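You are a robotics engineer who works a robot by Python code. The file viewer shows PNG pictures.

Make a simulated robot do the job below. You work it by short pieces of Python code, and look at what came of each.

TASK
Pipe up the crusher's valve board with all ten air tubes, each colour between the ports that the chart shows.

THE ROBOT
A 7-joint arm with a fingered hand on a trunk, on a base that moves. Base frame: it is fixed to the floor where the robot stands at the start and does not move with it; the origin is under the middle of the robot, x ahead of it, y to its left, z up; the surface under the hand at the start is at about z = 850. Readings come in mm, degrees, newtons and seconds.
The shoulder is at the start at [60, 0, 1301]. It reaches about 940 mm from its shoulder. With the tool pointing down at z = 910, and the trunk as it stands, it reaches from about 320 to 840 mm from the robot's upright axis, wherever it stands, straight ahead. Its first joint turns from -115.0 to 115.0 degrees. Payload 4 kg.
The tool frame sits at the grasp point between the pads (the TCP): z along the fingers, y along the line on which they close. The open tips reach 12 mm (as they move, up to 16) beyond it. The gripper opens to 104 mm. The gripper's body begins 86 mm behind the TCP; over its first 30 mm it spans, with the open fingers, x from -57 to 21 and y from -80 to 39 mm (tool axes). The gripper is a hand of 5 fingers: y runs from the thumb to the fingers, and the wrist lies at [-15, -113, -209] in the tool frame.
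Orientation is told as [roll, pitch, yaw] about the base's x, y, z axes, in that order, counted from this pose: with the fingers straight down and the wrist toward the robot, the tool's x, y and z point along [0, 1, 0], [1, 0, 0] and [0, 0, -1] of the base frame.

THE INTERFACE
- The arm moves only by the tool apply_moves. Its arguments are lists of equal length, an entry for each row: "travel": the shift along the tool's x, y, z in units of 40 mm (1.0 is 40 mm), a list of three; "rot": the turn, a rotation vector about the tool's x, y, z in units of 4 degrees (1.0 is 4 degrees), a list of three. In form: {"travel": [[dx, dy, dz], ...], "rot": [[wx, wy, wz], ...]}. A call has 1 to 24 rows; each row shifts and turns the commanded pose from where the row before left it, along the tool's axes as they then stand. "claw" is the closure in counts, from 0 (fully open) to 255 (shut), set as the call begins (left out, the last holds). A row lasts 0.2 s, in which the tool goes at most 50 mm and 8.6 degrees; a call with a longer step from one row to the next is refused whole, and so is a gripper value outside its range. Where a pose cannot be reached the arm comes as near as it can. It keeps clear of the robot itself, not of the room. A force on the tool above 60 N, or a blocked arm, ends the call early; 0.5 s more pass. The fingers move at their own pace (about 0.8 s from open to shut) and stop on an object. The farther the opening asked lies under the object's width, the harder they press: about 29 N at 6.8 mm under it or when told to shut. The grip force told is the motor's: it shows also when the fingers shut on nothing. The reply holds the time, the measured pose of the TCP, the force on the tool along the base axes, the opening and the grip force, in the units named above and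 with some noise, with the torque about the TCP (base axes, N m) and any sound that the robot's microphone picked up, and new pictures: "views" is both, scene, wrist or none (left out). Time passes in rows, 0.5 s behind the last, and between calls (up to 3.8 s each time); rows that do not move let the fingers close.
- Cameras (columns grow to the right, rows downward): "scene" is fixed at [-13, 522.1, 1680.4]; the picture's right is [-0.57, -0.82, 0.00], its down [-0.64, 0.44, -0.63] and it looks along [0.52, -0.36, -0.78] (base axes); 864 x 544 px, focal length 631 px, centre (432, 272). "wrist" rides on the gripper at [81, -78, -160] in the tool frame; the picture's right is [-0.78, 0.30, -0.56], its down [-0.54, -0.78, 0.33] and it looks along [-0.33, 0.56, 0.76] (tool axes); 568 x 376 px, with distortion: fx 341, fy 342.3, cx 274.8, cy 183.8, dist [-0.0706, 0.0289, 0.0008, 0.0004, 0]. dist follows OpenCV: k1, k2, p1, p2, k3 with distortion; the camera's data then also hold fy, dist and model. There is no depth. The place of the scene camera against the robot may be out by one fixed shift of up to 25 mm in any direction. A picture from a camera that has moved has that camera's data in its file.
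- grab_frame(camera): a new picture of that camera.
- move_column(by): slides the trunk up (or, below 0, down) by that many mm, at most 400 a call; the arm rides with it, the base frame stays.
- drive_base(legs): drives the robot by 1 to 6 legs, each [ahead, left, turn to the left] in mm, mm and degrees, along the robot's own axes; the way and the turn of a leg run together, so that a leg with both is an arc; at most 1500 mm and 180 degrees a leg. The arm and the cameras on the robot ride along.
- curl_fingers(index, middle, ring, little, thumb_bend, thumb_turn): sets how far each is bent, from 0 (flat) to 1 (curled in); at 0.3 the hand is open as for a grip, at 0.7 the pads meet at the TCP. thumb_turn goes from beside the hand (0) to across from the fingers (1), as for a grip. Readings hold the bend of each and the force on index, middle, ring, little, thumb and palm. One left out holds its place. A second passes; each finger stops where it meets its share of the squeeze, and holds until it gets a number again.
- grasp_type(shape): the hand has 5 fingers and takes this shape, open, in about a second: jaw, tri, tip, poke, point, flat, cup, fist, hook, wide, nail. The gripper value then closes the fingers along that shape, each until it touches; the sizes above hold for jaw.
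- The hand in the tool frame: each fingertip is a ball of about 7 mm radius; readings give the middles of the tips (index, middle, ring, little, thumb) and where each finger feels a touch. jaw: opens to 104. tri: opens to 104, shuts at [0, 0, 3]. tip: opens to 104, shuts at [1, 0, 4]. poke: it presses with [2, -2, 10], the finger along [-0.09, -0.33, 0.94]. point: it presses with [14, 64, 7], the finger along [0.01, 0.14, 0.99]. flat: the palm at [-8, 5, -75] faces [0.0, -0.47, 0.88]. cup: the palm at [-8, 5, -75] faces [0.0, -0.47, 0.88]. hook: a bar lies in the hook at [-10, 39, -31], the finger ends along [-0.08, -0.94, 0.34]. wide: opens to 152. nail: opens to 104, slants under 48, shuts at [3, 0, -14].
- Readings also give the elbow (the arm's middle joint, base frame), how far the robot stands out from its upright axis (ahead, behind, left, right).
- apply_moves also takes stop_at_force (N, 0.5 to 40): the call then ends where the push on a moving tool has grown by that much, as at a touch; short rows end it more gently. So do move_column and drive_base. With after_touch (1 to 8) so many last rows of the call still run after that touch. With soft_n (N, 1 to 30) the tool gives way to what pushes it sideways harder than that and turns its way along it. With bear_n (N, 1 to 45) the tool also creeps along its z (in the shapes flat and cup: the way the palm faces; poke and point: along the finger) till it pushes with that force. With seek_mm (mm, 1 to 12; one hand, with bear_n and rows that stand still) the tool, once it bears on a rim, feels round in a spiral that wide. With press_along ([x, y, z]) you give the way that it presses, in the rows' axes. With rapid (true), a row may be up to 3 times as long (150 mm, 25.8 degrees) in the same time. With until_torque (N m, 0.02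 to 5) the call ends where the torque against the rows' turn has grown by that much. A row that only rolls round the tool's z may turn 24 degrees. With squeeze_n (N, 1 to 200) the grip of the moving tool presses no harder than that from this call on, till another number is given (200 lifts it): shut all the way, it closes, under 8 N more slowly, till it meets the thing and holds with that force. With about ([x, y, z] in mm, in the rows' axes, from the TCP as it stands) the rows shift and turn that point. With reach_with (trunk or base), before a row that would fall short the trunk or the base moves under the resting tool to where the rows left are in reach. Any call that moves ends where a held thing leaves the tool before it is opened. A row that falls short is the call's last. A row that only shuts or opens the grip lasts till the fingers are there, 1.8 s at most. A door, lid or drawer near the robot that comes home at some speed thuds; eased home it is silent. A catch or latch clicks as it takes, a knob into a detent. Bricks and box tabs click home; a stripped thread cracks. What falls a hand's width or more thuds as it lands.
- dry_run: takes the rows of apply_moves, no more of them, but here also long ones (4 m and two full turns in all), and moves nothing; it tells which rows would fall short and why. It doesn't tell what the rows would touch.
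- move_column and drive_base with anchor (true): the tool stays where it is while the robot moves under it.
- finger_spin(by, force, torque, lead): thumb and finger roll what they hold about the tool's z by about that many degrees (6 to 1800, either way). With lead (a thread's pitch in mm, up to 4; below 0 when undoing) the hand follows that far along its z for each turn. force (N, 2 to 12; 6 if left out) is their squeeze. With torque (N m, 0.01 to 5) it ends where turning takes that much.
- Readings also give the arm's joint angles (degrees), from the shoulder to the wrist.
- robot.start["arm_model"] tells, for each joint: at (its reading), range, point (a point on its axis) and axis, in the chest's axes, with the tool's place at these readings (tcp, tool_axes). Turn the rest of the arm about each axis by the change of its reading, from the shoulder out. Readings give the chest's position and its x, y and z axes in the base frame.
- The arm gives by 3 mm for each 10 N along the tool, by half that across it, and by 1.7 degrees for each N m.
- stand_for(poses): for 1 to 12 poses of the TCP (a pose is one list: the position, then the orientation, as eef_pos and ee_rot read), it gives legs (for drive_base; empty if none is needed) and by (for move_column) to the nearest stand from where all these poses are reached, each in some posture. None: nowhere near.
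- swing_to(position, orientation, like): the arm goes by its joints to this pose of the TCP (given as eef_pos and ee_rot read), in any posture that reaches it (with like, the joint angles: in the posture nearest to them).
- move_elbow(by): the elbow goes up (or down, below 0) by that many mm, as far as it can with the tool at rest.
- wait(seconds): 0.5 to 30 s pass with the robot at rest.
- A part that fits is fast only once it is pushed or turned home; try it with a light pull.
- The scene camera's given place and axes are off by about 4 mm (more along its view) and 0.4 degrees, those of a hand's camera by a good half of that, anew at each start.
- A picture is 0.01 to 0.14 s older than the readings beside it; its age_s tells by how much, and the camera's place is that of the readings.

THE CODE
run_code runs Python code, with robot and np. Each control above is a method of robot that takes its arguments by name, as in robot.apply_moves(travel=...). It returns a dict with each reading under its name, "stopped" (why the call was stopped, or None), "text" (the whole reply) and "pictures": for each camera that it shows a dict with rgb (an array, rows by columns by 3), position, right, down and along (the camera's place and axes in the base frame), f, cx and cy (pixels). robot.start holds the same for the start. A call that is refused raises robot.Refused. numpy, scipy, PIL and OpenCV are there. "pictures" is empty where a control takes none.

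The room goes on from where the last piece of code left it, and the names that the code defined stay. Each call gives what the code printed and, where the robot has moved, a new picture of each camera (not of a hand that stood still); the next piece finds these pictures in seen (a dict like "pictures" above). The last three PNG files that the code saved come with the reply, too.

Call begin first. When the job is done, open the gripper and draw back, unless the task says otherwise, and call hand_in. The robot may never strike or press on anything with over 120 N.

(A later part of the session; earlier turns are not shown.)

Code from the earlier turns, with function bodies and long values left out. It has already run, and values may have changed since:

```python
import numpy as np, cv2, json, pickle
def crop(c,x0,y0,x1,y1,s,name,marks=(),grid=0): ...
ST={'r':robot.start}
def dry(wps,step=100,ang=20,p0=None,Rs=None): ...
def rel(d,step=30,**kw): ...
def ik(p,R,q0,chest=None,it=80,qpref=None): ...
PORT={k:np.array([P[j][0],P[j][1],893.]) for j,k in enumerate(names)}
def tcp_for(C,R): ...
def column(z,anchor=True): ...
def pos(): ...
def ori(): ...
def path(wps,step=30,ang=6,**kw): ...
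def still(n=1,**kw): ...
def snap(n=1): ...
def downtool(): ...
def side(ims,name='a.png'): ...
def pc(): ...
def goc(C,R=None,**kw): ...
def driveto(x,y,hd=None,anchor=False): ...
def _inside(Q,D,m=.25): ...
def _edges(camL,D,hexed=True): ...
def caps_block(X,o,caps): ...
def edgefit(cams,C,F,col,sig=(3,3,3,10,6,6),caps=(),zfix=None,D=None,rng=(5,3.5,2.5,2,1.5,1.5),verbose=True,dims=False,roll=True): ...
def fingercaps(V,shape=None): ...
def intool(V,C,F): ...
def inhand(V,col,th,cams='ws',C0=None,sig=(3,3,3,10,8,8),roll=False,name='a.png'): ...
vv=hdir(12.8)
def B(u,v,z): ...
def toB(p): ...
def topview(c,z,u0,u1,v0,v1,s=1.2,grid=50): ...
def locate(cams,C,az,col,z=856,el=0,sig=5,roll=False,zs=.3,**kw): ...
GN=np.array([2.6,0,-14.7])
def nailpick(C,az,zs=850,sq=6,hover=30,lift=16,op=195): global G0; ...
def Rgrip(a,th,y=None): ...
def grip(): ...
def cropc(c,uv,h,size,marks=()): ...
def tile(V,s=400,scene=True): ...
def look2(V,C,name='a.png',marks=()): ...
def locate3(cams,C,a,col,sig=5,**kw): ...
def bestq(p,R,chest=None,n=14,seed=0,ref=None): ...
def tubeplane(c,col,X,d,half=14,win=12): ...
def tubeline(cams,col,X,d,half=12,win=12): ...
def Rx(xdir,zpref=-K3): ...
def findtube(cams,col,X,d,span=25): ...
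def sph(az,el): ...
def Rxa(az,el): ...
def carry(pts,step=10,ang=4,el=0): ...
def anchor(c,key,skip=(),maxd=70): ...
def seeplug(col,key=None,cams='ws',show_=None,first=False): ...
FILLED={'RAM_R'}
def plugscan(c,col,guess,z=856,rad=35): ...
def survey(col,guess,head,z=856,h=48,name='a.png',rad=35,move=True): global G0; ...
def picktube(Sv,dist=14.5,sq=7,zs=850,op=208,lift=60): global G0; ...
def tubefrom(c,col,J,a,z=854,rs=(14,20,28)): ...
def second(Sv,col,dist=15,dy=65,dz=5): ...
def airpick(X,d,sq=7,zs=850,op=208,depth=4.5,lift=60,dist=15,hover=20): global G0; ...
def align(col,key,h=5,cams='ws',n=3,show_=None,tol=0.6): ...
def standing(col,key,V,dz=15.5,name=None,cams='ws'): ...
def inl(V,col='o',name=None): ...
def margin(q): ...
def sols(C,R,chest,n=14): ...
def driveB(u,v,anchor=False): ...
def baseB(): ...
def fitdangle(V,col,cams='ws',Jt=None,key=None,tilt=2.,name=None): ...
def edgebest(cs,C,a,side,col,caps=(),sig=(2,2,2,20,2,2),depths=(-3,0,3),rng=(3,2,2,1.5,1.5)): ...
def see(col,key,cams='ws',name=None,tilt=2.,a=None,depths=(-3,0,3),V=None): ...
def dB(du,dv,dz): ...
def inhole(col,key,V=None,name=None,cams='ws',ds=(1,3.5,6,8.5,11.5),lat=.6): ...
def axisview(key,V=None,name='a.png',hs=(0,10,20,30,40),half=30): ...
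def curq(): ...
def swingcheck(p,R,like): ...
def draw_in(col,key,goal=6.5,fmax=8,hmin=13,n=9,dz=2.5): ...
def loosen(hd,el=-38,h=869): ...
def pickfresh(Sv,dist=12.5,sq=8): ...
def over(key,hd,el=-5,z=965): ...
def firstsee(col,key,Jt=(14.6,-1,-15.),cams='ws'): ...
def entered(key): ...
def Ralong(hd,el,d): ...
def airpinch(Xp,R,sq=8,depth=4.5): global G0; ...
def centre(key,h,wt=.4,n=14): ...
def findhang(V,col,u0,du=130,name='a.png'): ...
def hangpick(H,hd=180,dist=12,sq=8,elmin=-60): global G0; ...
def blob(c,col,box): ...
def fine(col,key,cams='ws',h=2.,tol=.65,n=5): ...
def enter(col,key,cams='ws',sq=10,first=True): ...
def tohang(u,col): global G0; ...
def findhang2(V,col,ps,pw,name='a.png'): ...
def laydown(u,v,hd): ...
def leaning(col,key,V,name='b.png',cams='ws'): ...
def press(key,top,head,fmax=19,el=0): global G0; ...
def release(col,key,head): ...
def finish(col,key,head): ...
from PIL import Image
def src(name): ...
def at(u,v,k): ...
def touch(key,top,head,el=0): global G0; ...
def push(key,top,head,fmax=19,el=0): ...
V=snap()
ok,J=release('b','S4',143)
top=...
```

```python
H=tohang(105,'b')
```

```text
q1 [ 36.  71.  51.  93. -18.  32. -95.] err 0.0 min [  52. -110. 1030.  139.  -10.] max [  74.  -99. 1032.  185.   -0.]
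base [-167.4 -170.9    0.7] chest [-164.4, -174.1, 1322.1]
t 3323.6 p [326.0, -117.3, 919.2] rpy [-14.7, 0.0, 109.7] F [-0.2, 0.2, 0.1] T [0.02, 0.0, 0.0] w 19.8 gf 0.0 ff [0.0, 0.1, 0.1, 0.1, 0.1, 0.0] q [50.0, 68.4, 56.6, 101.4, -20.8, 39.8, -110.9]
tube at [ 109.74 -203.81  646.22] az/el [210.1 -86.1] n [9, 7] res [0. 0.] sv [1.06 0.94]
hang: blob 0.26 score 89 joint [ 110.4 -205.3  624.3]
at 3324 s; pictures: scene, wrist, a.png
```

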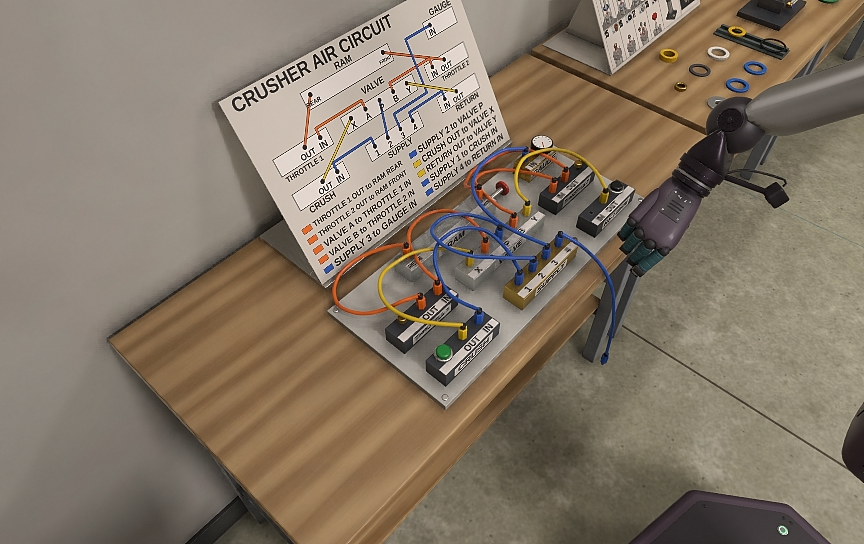

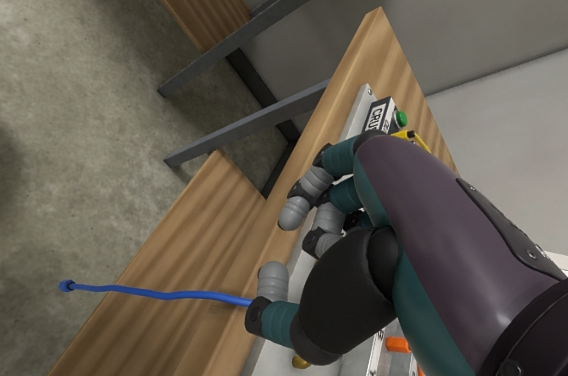

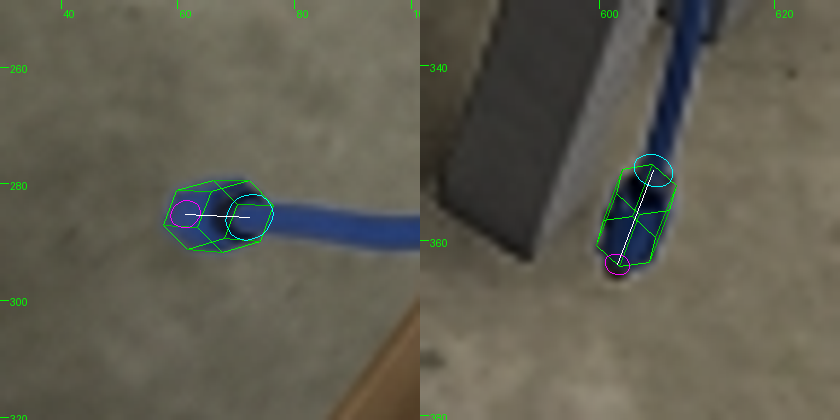

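```python
column(1150)
X,d,J=H['X'],H['d'],H['J']; R=Ralong(172,-68,d); Xp=X+d*((J-X)@d-12); pre=Xp-R[:,2]*45+R[:,1]*8; p=toB(pre); Rm=Rxa(172,-34)
print(dry([(tcp_for(B(p[0],min(p[1]-10,-250),900),Rm),Rm),(tcp_for(pre+[0,0,35]-vv*12,R),R),(tcp_for(pre,R),R),(tcp_for(Xp,R),R)])['text'][:600]); print(toB(pre), ST['r']['joint angles'])
```

```text
every row is in reach
fingertips at the last pose, as now bent (base frame): [[339.0, -125.0, 634.0], [310.0, -142.0, 659.0], [307.0, -144.0, 677.0], [305.0, -145.0, 689.0], [333.0, -160.0, 637.0]]
[  87.61 -240.76  652.77] [52.2, 63.2, 61.0, 102.4, -18.3, 44.0, -108.8]
at 3325 s; pictures: scene, wrist
```

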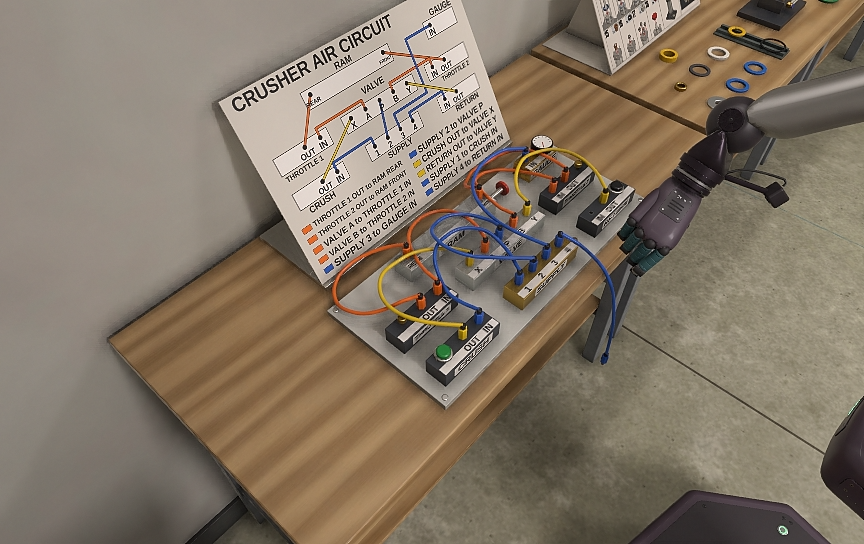

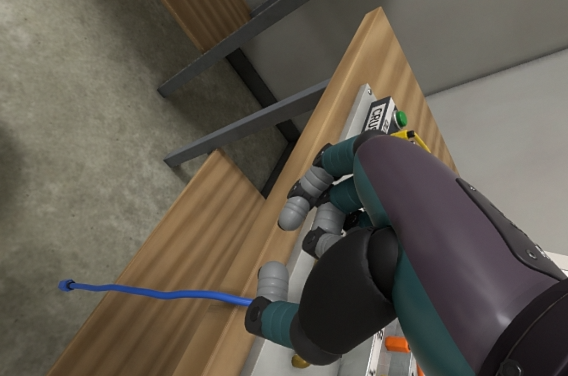

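```python
ok=hangpick(H,hd=172,dist=12,elmin=-68); print(ok,toB(pc()),ST['r']['joint angles'])
```

```text
tube at [ 110.32 -204.6   644.27] az/el [207.8 -86.3] n [9, 5, 7] res [ 0.17 -0.05  0.74] sv [1.39 1.04 0.  ]
score 176 [ 110.7 -204.1  622.3] moved [ 1.3 -0.1 -1.9]
err [-0.6  0.1 -0.3]
w 0.0 gf 8.7 ff [0.0, 0.0] tips [  9.2   4.2 -12.3] [  5.2 -11.2 -14.4] z [629.5 634.7] F [0.0, 0.2, 0.6] touch None
w 0.0 gf 7.7 ff [0.1, 0.1] tips [  9.2   4.2 -12.3] [  5.2 -11.2 -14.4] z [654.9 660. ] F [-0.4, -0.3, -0.3] touch None
True [ 109.94 -218.04  660.5 ] [45.5, 105.6, 21.4, 97.1, -64.1, -58.1, -109.7]
at 3341 s; pictures: scene, wrist, b.png, a.png
```

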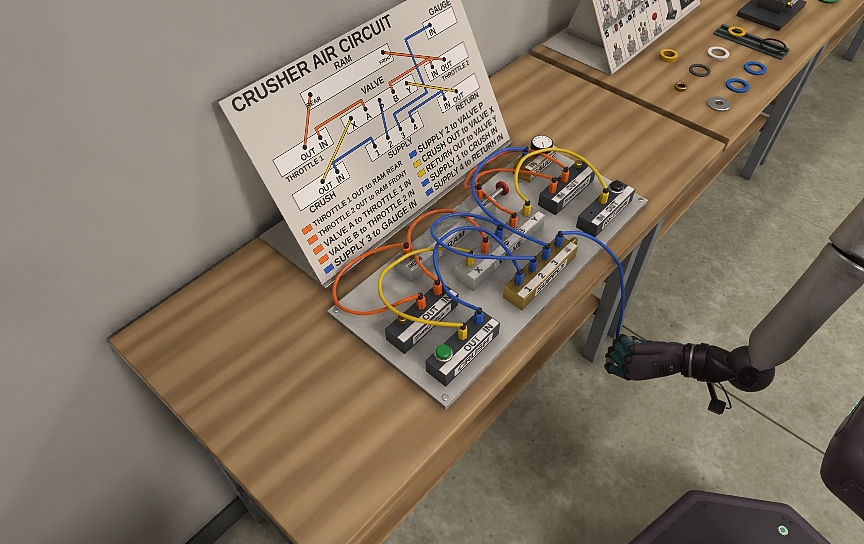

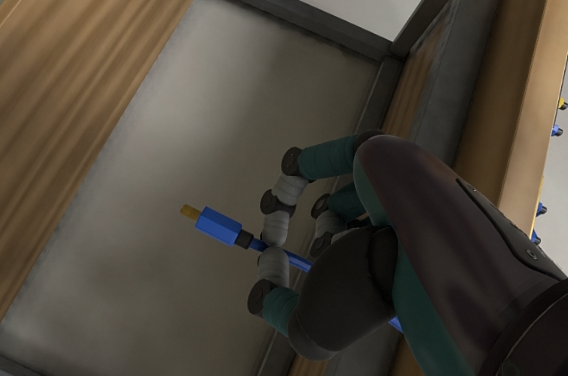

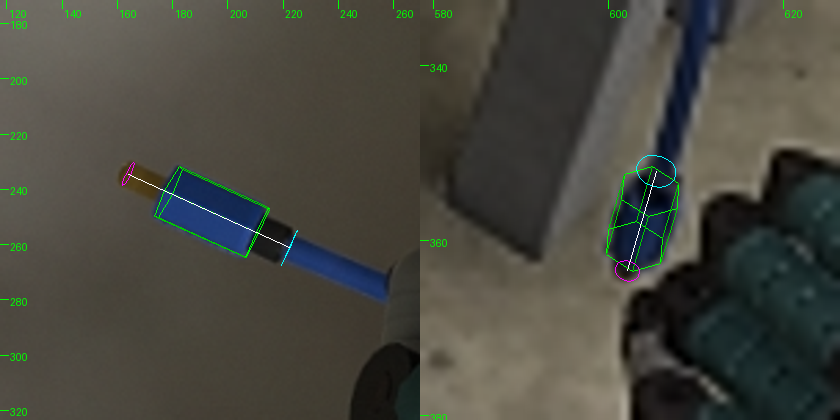

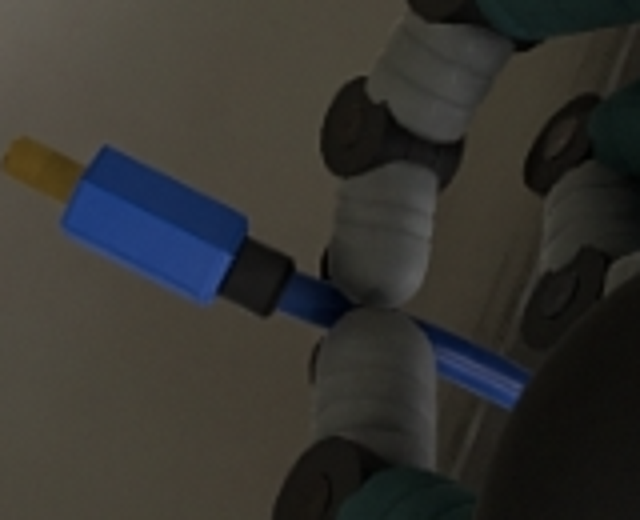

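```python
u=115
carry([(u,-255,760,178,-55),(u+10,-275,860,184,-38),(u+25,-270,965,187,-15)],step=10); column(1320); driveB(190,-660,anchor=True)
carry([(190,-270,1020,197,-5),(260,-210,1020,205,-5)],step=10); still(3); V=snap(); grip(); print(ST['r']['joint angles']); crop(V['w'],170,160,340,300,4,'a.png')
```

```text
base [ -88.8 -324.1    0.7] chest [-87.8, -323.5, 1317.9]
w 0.0 gf 7.8 ff [0.0, 0.0] tips [  8.3   2.9 -12.7] [  5.2 -11.2 -14.4] z [1022.3 1024.3] F [-0.3, -0.1, -0.9] touch None
[12.4, 52.9, 3.5, 99.2, -141.9, -53.6, 24.6]
at 3365 s; pictures: scene, wrist, a.png
```

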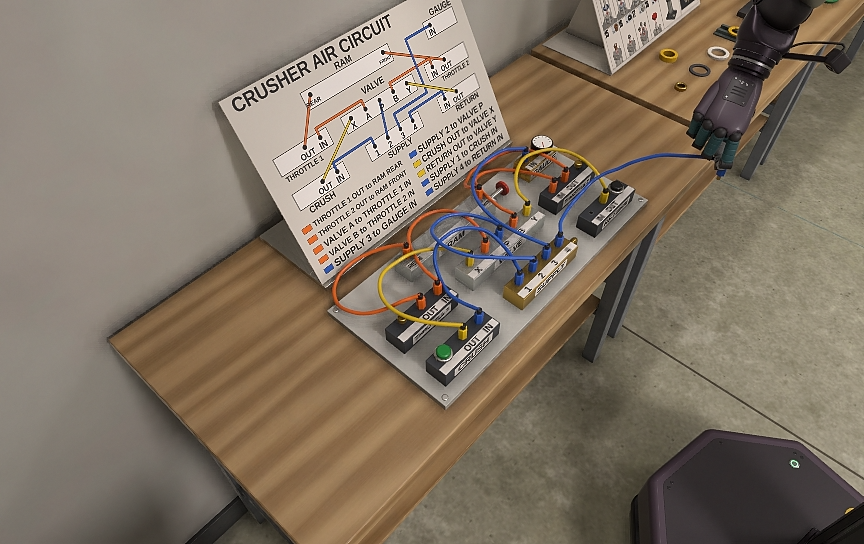

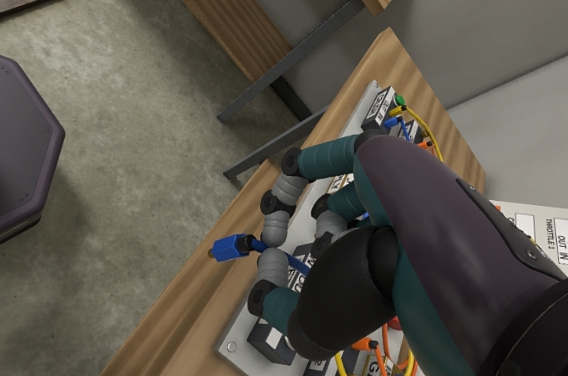

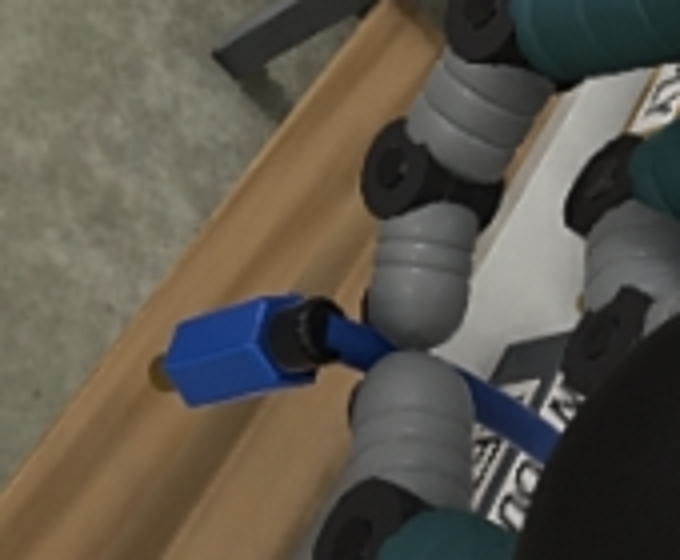

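```python
pts=[(290,-110,1005,200,-5),(255,-45,985,175,-5),(205,-50,975,150,-5),over('RI',133)]
wps=[(tcp_for(B(*p[:3]),Rxa(p[3],p[4])),Rxa(p[3],p[4])) for p in pts]
print(dry(wps,step=30,ang=6)['text'][:500])
q=np.array(ST['r']['joint angles'],float)
P0=np.array([260,-210,1020,205,-5.])
for p in pts:
    for t in np.linspace(0,1,6)[1:]:
        x=P0*(1-t)+np.array(p)*t; R=Rxa(x[3],x[4]); out=ik(tcp_for(B(*x[:3]),R),R,q); q=np.array(out[0] if isinstance(out,tuple) else out)
    P0=np.array(p,float); print(np.round(q))
```

```text
every row is in reach
fingertips at the last pose, as now bent (base frame): [[470.0, -156.0, 967.0], [475.0, -171.0, 1014.0], [484.0, -183.0, 1023.0], [492.0, -191.0, 1028.0], [462.0, -169.0, 969.0]]
[ -15.   72.  -38.   76. -107.  -81.   21.]
[-18.  74. -37.  74. -92. -69.  41.]
[-23.  67. -28.  88. -78. -47.  46.]
[-11.  60.  -0.  99. -48. -21.  18.]
at 3366 s; pictures: scene, wrist
```

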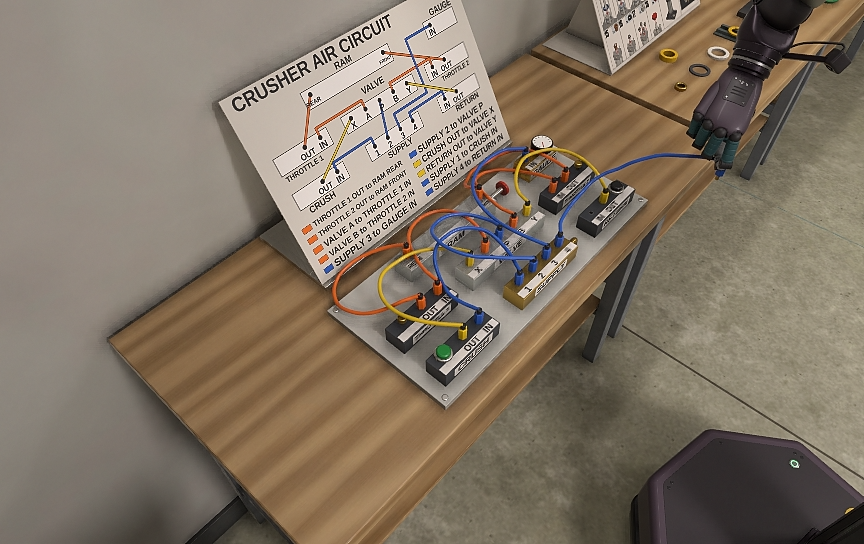

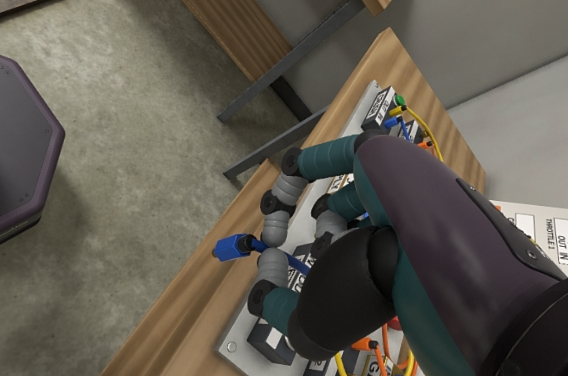

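```python
carry([(290,-115,1012,200,-5),(255,-60,1005,175,-5),(205,-62,1000,150,-5),over('RI',135,z=985),over('RI',133)],step=9)
firstsee('b','RI',Jt=(18.5,-3.5,-11))
```

```text
anchor [-0.13 -0.94  0.  ]
score 123 Jt [ 18.58  -5.38 -12.31] az/el [161.  -87.8] tip-port(uvz) [-2.74 -7.65 33.29] joint [-1.94 -6.36 73.56]
score 123 Jt [ 18.9  -5.7 -13. ] az/el [163. -88.] tip [-2.8 -8.  33.9] joint [-2.1 -6.8 74.2] F [-0.5, -0.6, -0.1] anch [-0.1 -0.9]
w 0.0 gf 8.2 ff [0.1, 0.0] tips [  8.3   2.9 -12.7] [  4.5 -11.  -14.1] z [967.8 969.5] F [-0.5, -0.6, -0.1] touch None
q [-4.2, 60.1, 7.2, 99.4, -43.3, -16.9, 7.2]
at 3377 s; pictures: scene, wrist, a.png
```

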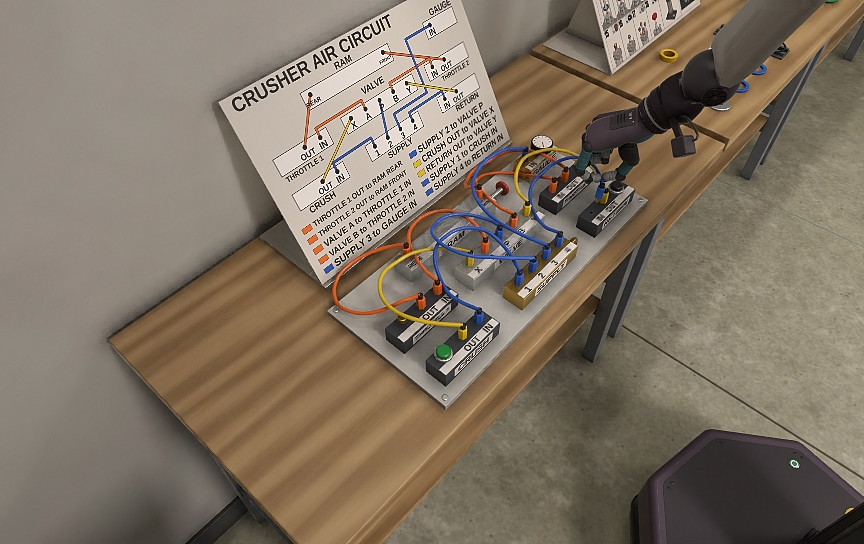

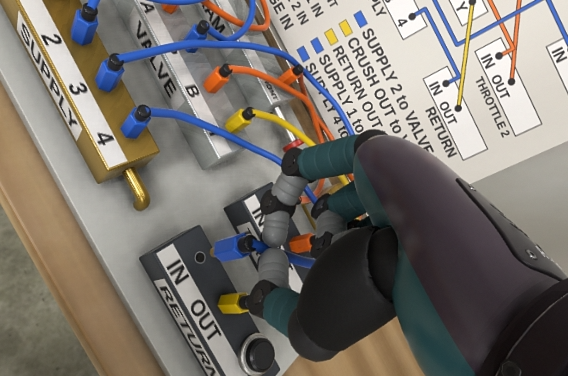

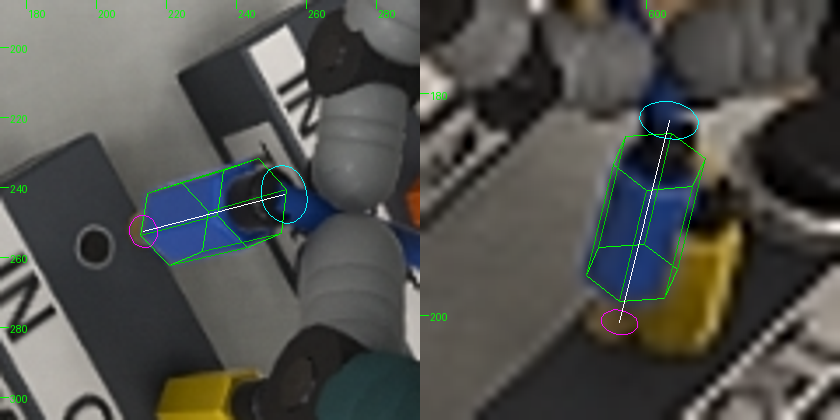

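```python
enter('b','RI',sq=9)
print(entered('RI')); grip()
```

```text
score 123 Jt [ 18.8  -5.6 -12.8] az/el [177. -88.] tip [-2.5 -8.  33.7] joint [-2.1 -6.7 74. ] F [0.2, 0.5, -1.3] anch [-0.1 -0.9]
score 124 Jt [ 17.9  -6.1 -11.6] az/el [177. -86.] tip [ 0.4 -1.6  2.2] joint [ 1.1  0.9 42.5] F [-0.7, -0.6, -0.1] anch None
score 127 Jt [ 17.8  -5.8 -11.3] az/el [179. -87.] tip [ 0.3 -0.4  1.6] joint [ 0.9  1.9 41.8] F [-0.7, -0.8, -0.2] anch None
anchor None
in hole: scores [(123, np.float64(2.1)), (124, np.float64(2.5)), (125, np.float64(2.8))] tip [ 0.6 -0.9 -2.8] joint [ 0.3  1.1 37.4] el -87 Jt [ 18.4  -6.5 -12.1] F [0.8, -0.6, 1.2]
pinch [10.9 14.3 37.1]
True
w 0.0 gf 9.0 ff [0.1, 0.0] tips [  8.3   2.9 -12.7] [  4.5 -11.  -14.1] z [931.8 933.6] F [0.8, -0.6, 1.2] touch None
at 3389 s; pictures: scene, wrist, a.png, b.png
```

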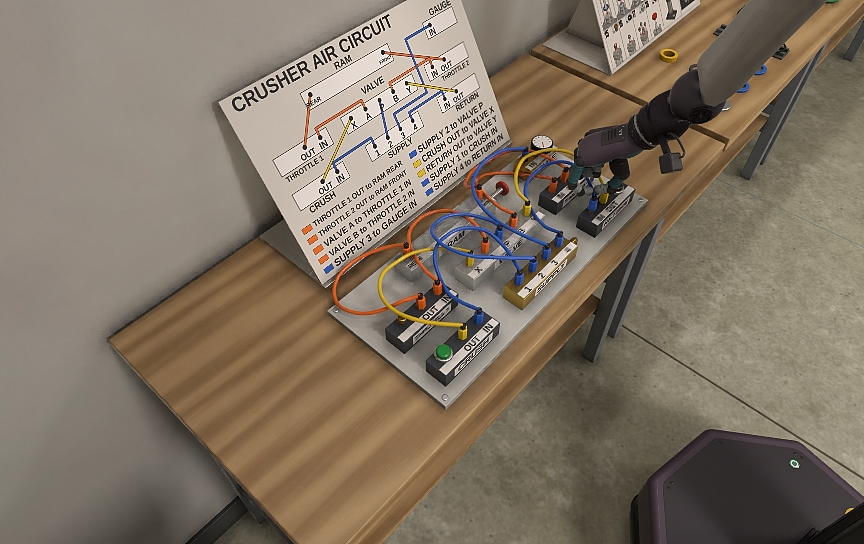

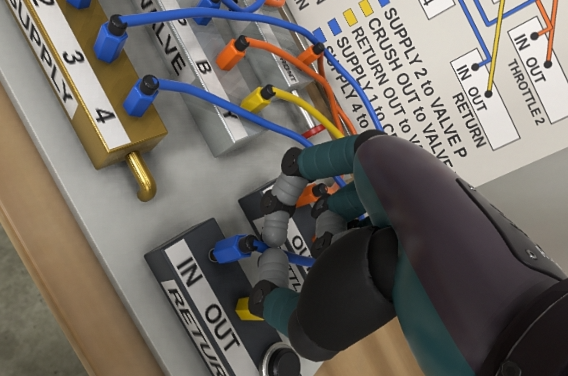

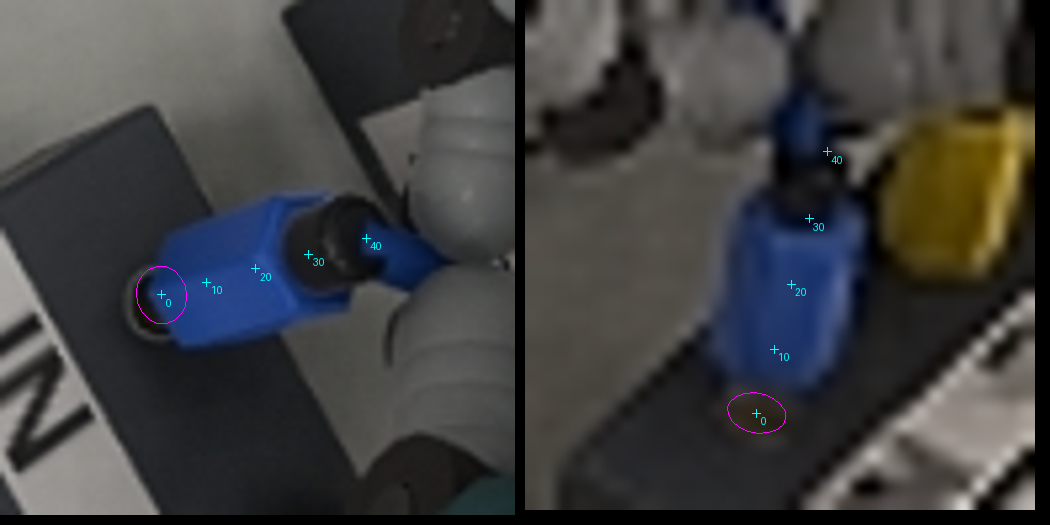

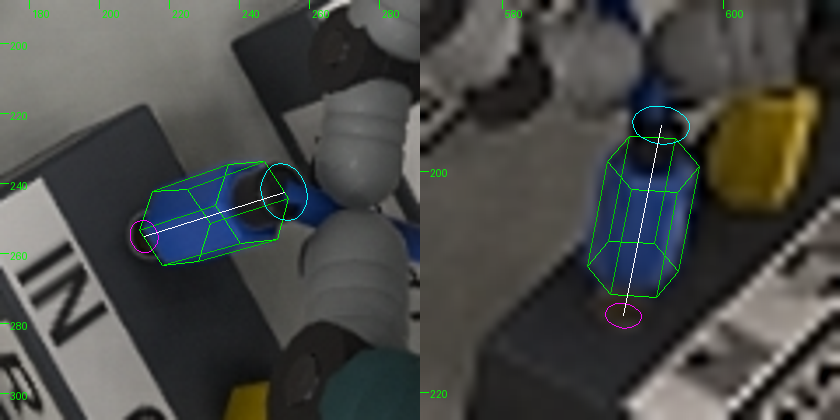

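```python
draw_in('b','RI',n=10,hmin=18,fmax=7.5,goal=6.6,dz=2.2); axisview('RI'); grip()
```

```text
in hole: scores [(123, np.float64(2.4)), (122, np.float64(2.8)), (103, np.float64(4.0))] tip [ 0.6 -0.7 -2.4] joint [ 0.5  0.4 37.8] el -88 Jt [ 18.2  -6.7 -14.7] F [0.1, 0.0, 2.7]
   pinch [10.7 13.7 35. ] w 0.0
in hole: scores [(122, np.float64(2.9)), (123, np.float64(3.1)), (116, np.float64(3.6))] tip [ 0.8 -0.6 -3.1] joint [-0.1  0.7 37.2] el -88 Jt [ 17.9  -6.5 -16.1] F [-0.3, -0.3, 3.6]
   pinch [10.3 13.4 32.9] w 0.0
in hole: scores [(122, np.float64(3.7)), (123, np.float64(4.6)), (122, np.float64(4.9))] tip [ 0.8 -0.9 -4.6] joint [-0.3  0.1 35.7] el -88 Jt [ 17.2  -5.9 -16.4] F [-0.2, 0.3, 3.7]
   pinch [10.2 12.7 30.8] w 0.0
in hole: scores [(126, np.float64(5.2)), (125, np.float64(5.9)), (125, np.float64(6.2))] tip [ 0.6 -2.  -5.1] joint [ 1.1  0.6 35.1] el -86 Jt [ 16.3  -5.3 -18. ] F [1.1, 0.6, 4.8]
   pinch [10.5 12.5 28.8] w 0.0
in hole: scores [(119, np.float64(5.5)), (120, np.float64(6.2)), (119, np.float64(6.7))] tip [ 0.4 -1.2 -6.2] joint [-1.   0.5 34.1] el -87 Jt [ 16.4  -5.4 -18.5] F [0.0, -0.3, 4.9]
   pinch [ 9.5 12.1 26.8] w 0.0
in hole: scores [(117, np.float64(7.0)), (115, np.float64(7.4)), (117, np.float64(7.7))] tip [ 1.5 -1.2 -7.6] joint [ 0.   0.7 32.6] el -87 Jt [ 15.8  -4.7 -17.9] F [0.6, -0.1, 5.9]
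   pinch [10.2 11.6 25. ] w 0.0
anchor None
w 0.0 gf 9.2 ff [0.7, 0.0] tips [  9.8   3.2 -14. ] [  4.1 -10.9 -15.5] z [920.9 922.8] F [0.3, -0.1, 6.7] touch [[13.4, -0.3, -9.4]]
at 3398 s; pictures: scene, wrist, a.png
```

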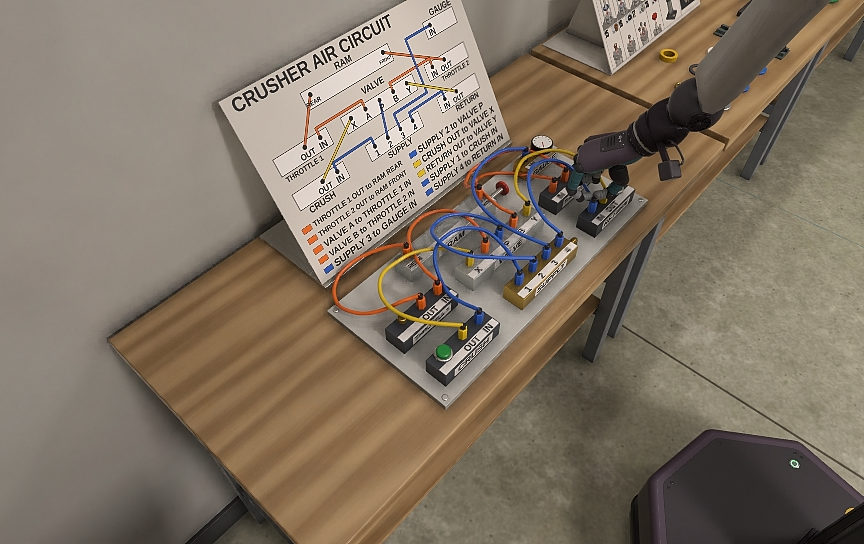

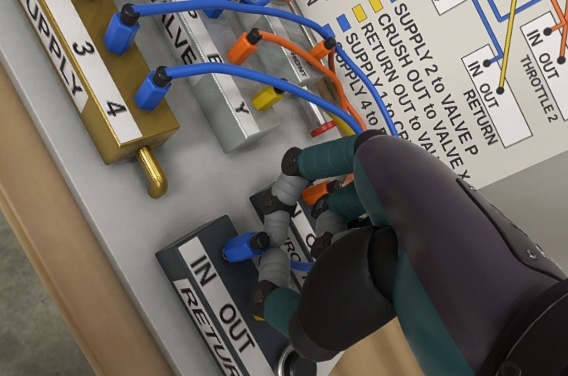

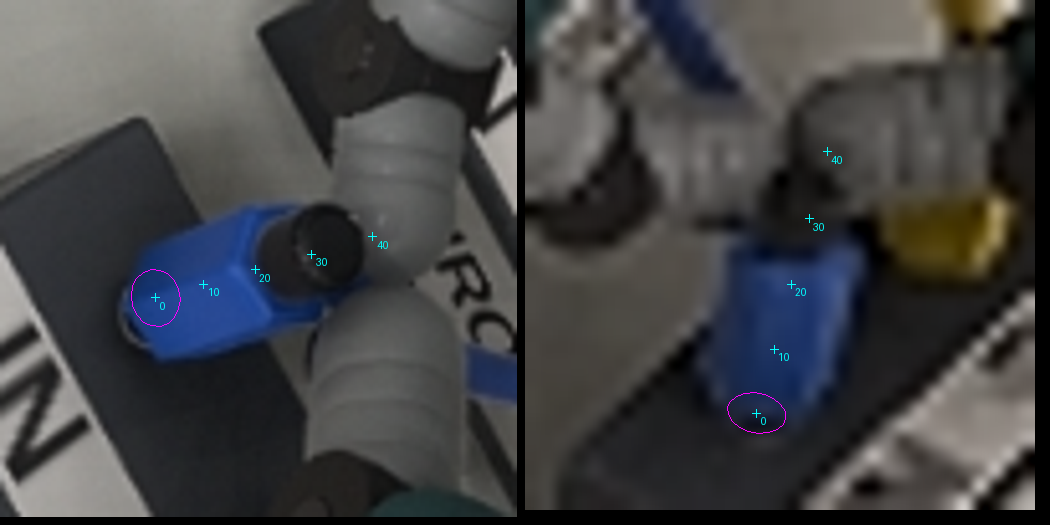

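```python
rel([0,0,-1.8],step=1); r=still(2); print(r['contact_force'])
ok,J=release('b','RI',133); print(ok,toB(J))
Image.open('a.png').save('b.png')
if ok:
    top=J; f,dz=touch('RI',top,130); print(dz)
```

```text
[0.2, -1.0, 5.6]
lean: score 127 tip [ 0.4 -0.6 -6.4] top [ 1.3  2.6 33.8] el -85
True [153.99 -79.29 926.8 ]
STOPPED: stopped in row 10: the force on the tool changed by as much as was asked; the commanded pose now lies on the r
touch dF [-1.1 -0.3  0.1] pinch [ 1.6  4.3 41. ] top z 33.8
w 0.5 gf 7.9 ff [0.0, 0.1] tips [  4.6   2.3 -14.3] [  2.4  -7.4 -14.9] z [933.7 934.3] F [-1.5, -0.4, -0.1] touch None
anchor None
7.241153925694562
at 3414 s; pictures: scene, wrist, b.png, a.png
```

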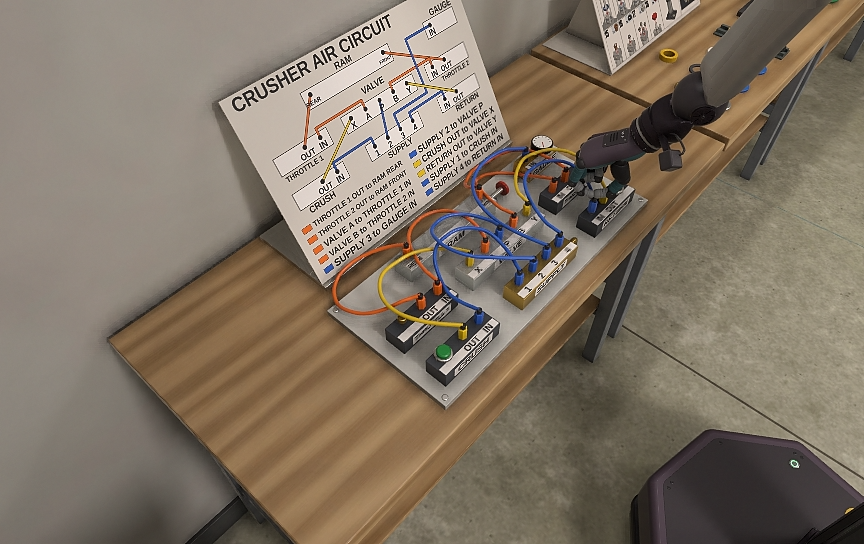

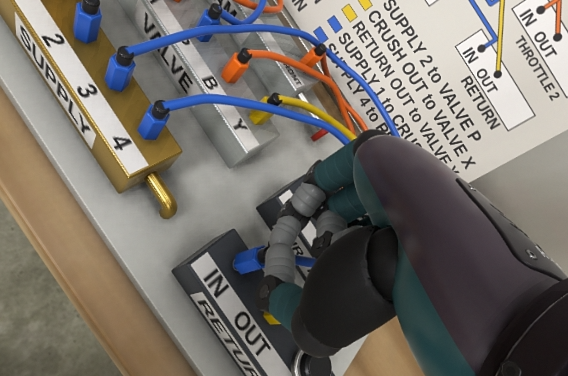

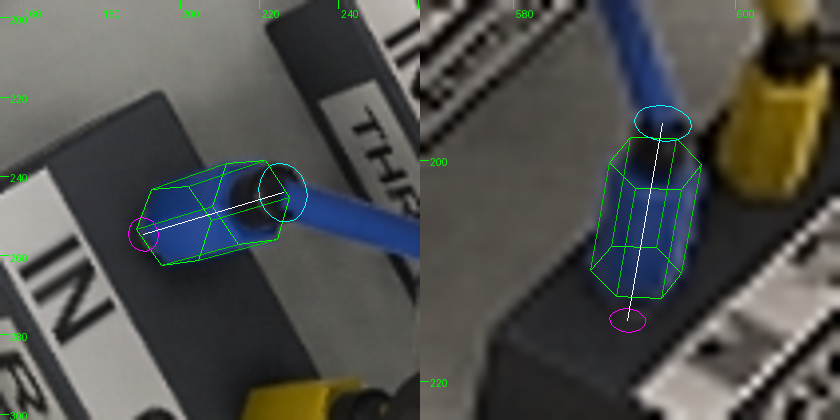

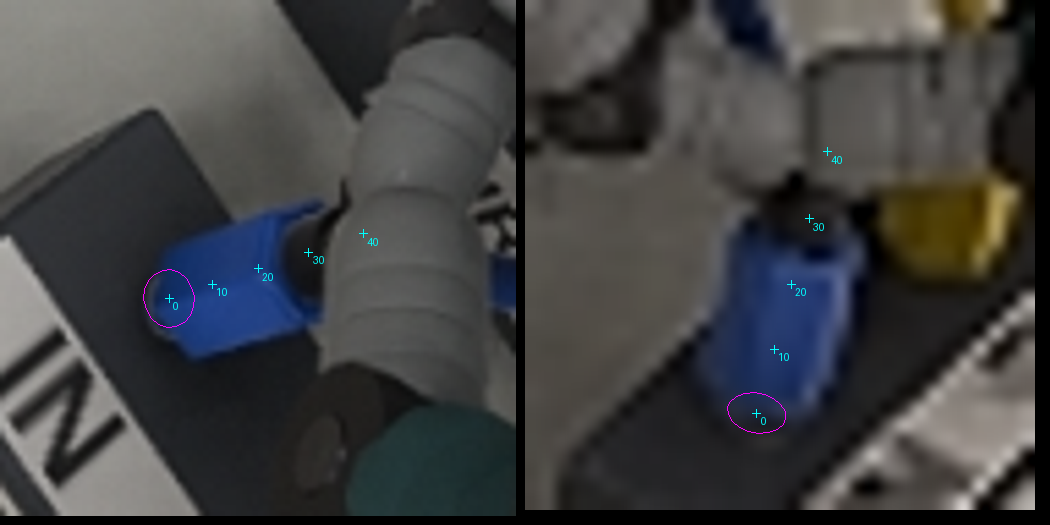

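```python
rel([0,0,3],step=1.5); rel(dB(-.6,-1.9,0),step=1); still(2)
r=rel([0,0,-7],step=1,stop_at_force=3); r=still(3); print(r['contact_force'],(toB(pc())-toB(PORT['RI'])).round(1))
axisview('RI')
if pc()[2]-893>39 and np.linalg.norm(r['contact_force'][:2])<2.5:
    print(push('RI',PORT['RI']+dB(1.,2.2,33.8),130)); print(len(FILLED),sorted(FILLED))
```

```text
STOPPED: stopped in row 6: the force on the tool changed by as much as was asked; the commanded pose now lies on the ro
[-0.8, -0.1, 0.9] [ 0.6  0.8 40.8]
anchor None
upright F [1.5, -0.5, 4.0] z 40.913155582573495
NOTE: heard: snap
F [-2.0, -1.5, 16.3] z 36.44212159909375
SNAP
lean: score 133 tip [ 0.5 -2.1 -9.8] top [ 1.   1.3 30.4] el -85
True
20 ['A', 'B', 'CI', 'CO', 'G', 'P', 'RAM_F', 'RAM_R', 'RI', 'RO', 'S1', 'S2', 'S3', 'S4', 'T1I', 'T1O', 'T2I', 'T2O', 'X', 'Y']
at 3427 s; pictures: scene, wrist, a.png, b.png
```

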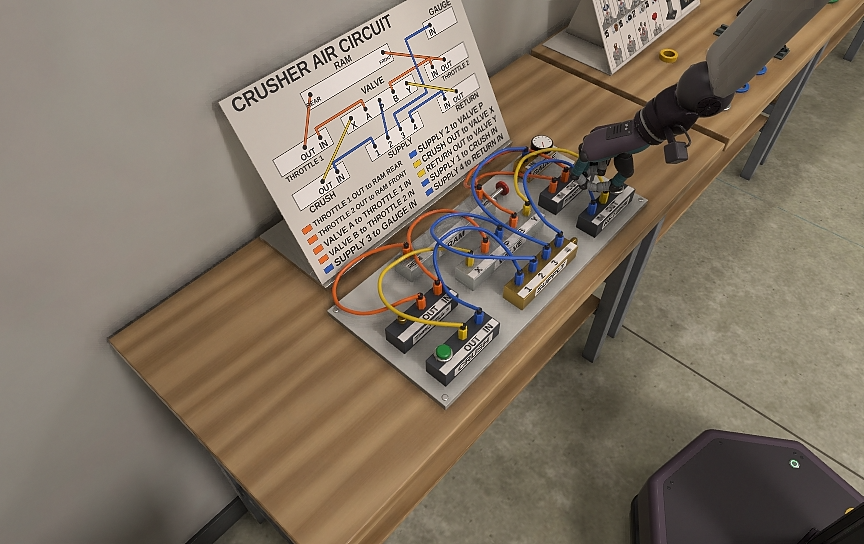

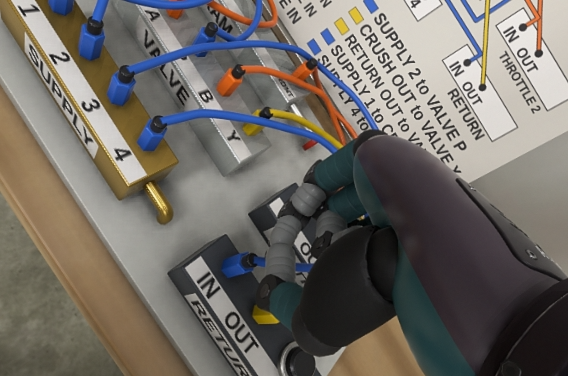

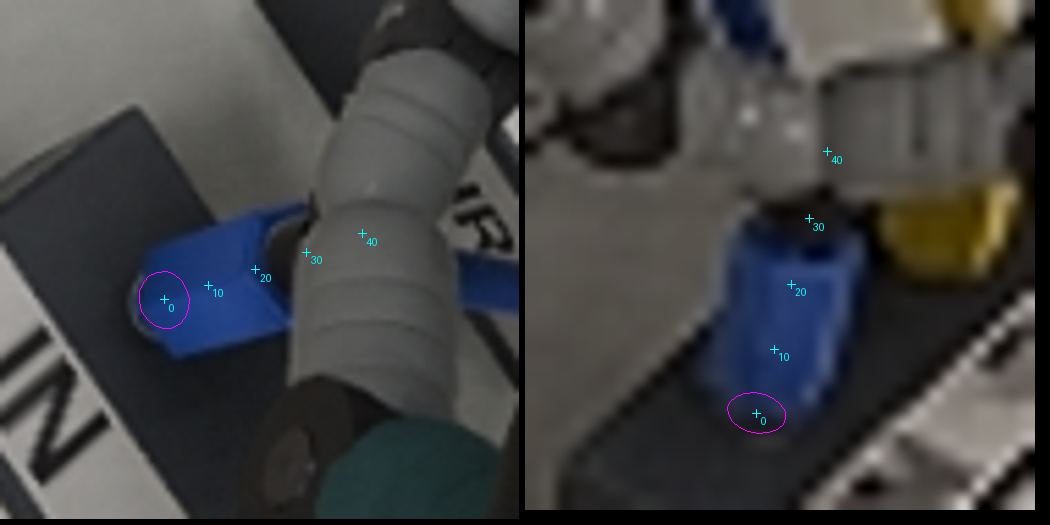

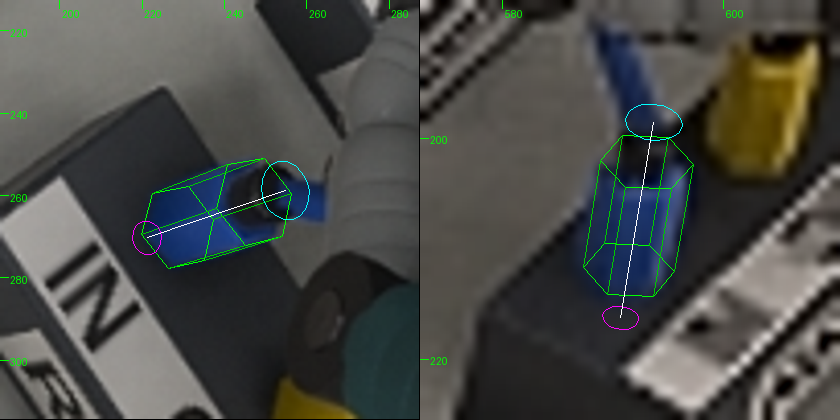

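```python
f,dz=touch('RI',PORT['RI']+dB(0,0,28.8),130); print(dz)
r=still(8,bear_n=17,press_along=downtool()); print(r['contact_force'],pc()[2]-893,'snap' in r['text'])
rel([0,0,10],step=3); rel([0,0,6],step=3); f,dz=touch('RI',PORT['RI']+dB(0,0,28.8),130); print(dz)
rel([0,0,10],step=3); rel(dB(0,-15,60),step=12); carry([(165,-220,1020,125,0)],step=20); still(2); V=snap()
crop(V['s'],320,120,660,410,3.2,'a.png')
```

```text
STOPPED: stopped in row 9: the force on the tool changed by as much as was asked; the commanded pose now lies on the ro
touch dF [-0.5  0.1 -0.9] pinch [ 0.9  0.1 36.4] top z 28.8
w 0.5 gf 7.9 ff [0.1, 0.0] tips [  3.7   2.4 -14.4] [  2.1  -5.9 -15. ] z [929.1 929.6] F [-0.5, 0.1, -0.8] touch None
anchor None
7.56834861299933
[-0.9, -1.0, 16.1] 34.4673114981706 False
STOPPED: stopped in row 10: the force on the tool changed by as much as was asked; the commanded pose now lies on the r
touch dF [ 1.  -0.7  1.9] pinch [ 1.4  1.5 37. ] top z 28.8
w 0.5 gf 8.5 ff [0.0, 0.1] tips [  8.1   1.  -14.5] [  2.4  -7.8 -15.2] z [930.1 930.8] F [0.1, -0.3, 0.9] touch None
anchor None
8.240760075637695
at 3453 s; pictures: scene, wrist, a.png
```

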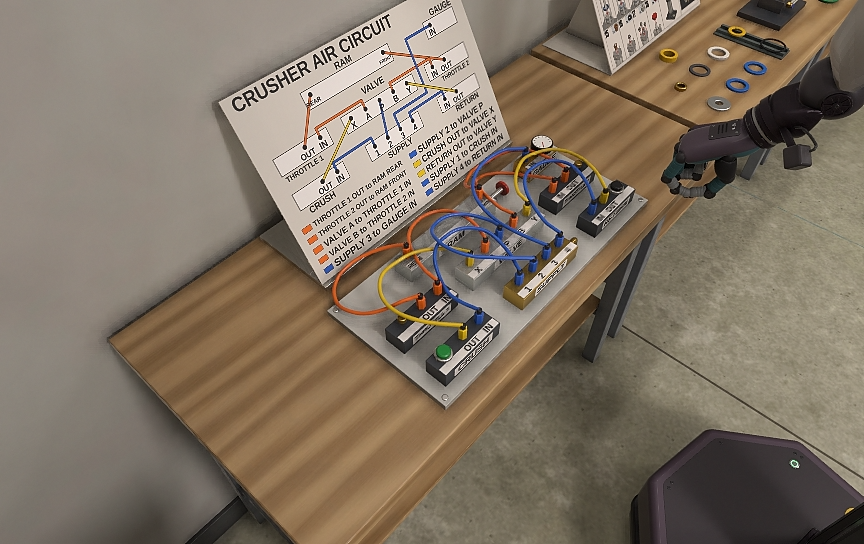

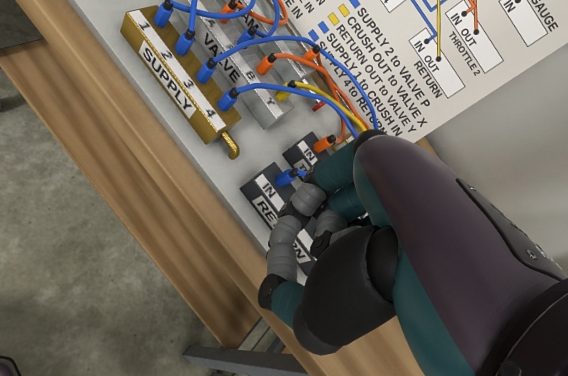

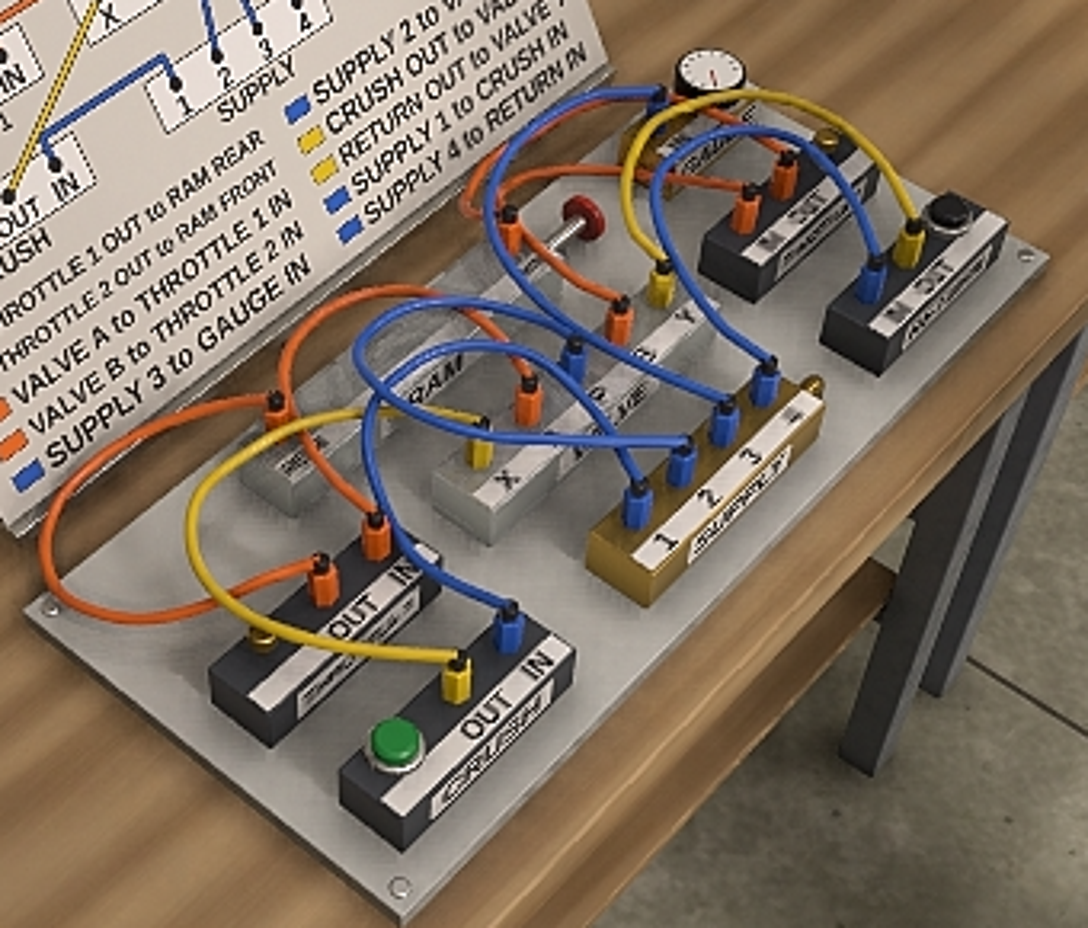

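```python
G0=GN.copy(); still(1,claw=205,squeeze_n=200)
driveB(130,-700,anchor=True); column(1220)
R=Rxa(157,-63); pT=tcp_for(B(235,-178,968),R)
print(dry([(pT,R)],step=30,ang=6)['text'][:500]); print(ST['r']['joint angles'])
q1=swingcheck(pT,R,[55,80,45,115,-60,-30,-100])
```

```text
base [-148.8 -270.6    0.9] chest [-143.1, -269.6, 1317.8]
every row is in reach
fingertips at the last pose, as now bent (base frame): [[396.0, -241.0, 967.0], [365.0, -251.0, 992.0], [363.0, -255.0, 1010.0], [362.0, -255.0, 1023.0], [381.0, -273.0, 967.0]]
[27.2, 33.3, 28.6, 122.7, -77.4, -8.3, 38.1]
q1 [  49.   71.   43.  126.  -23.  -53. -117.] err 0.0 min [ 147. -220.  968.  124.  -63.] max [ 235. -175. 1019.  157.   -0.]
at 3460 s; pictures: scene, wrist
```

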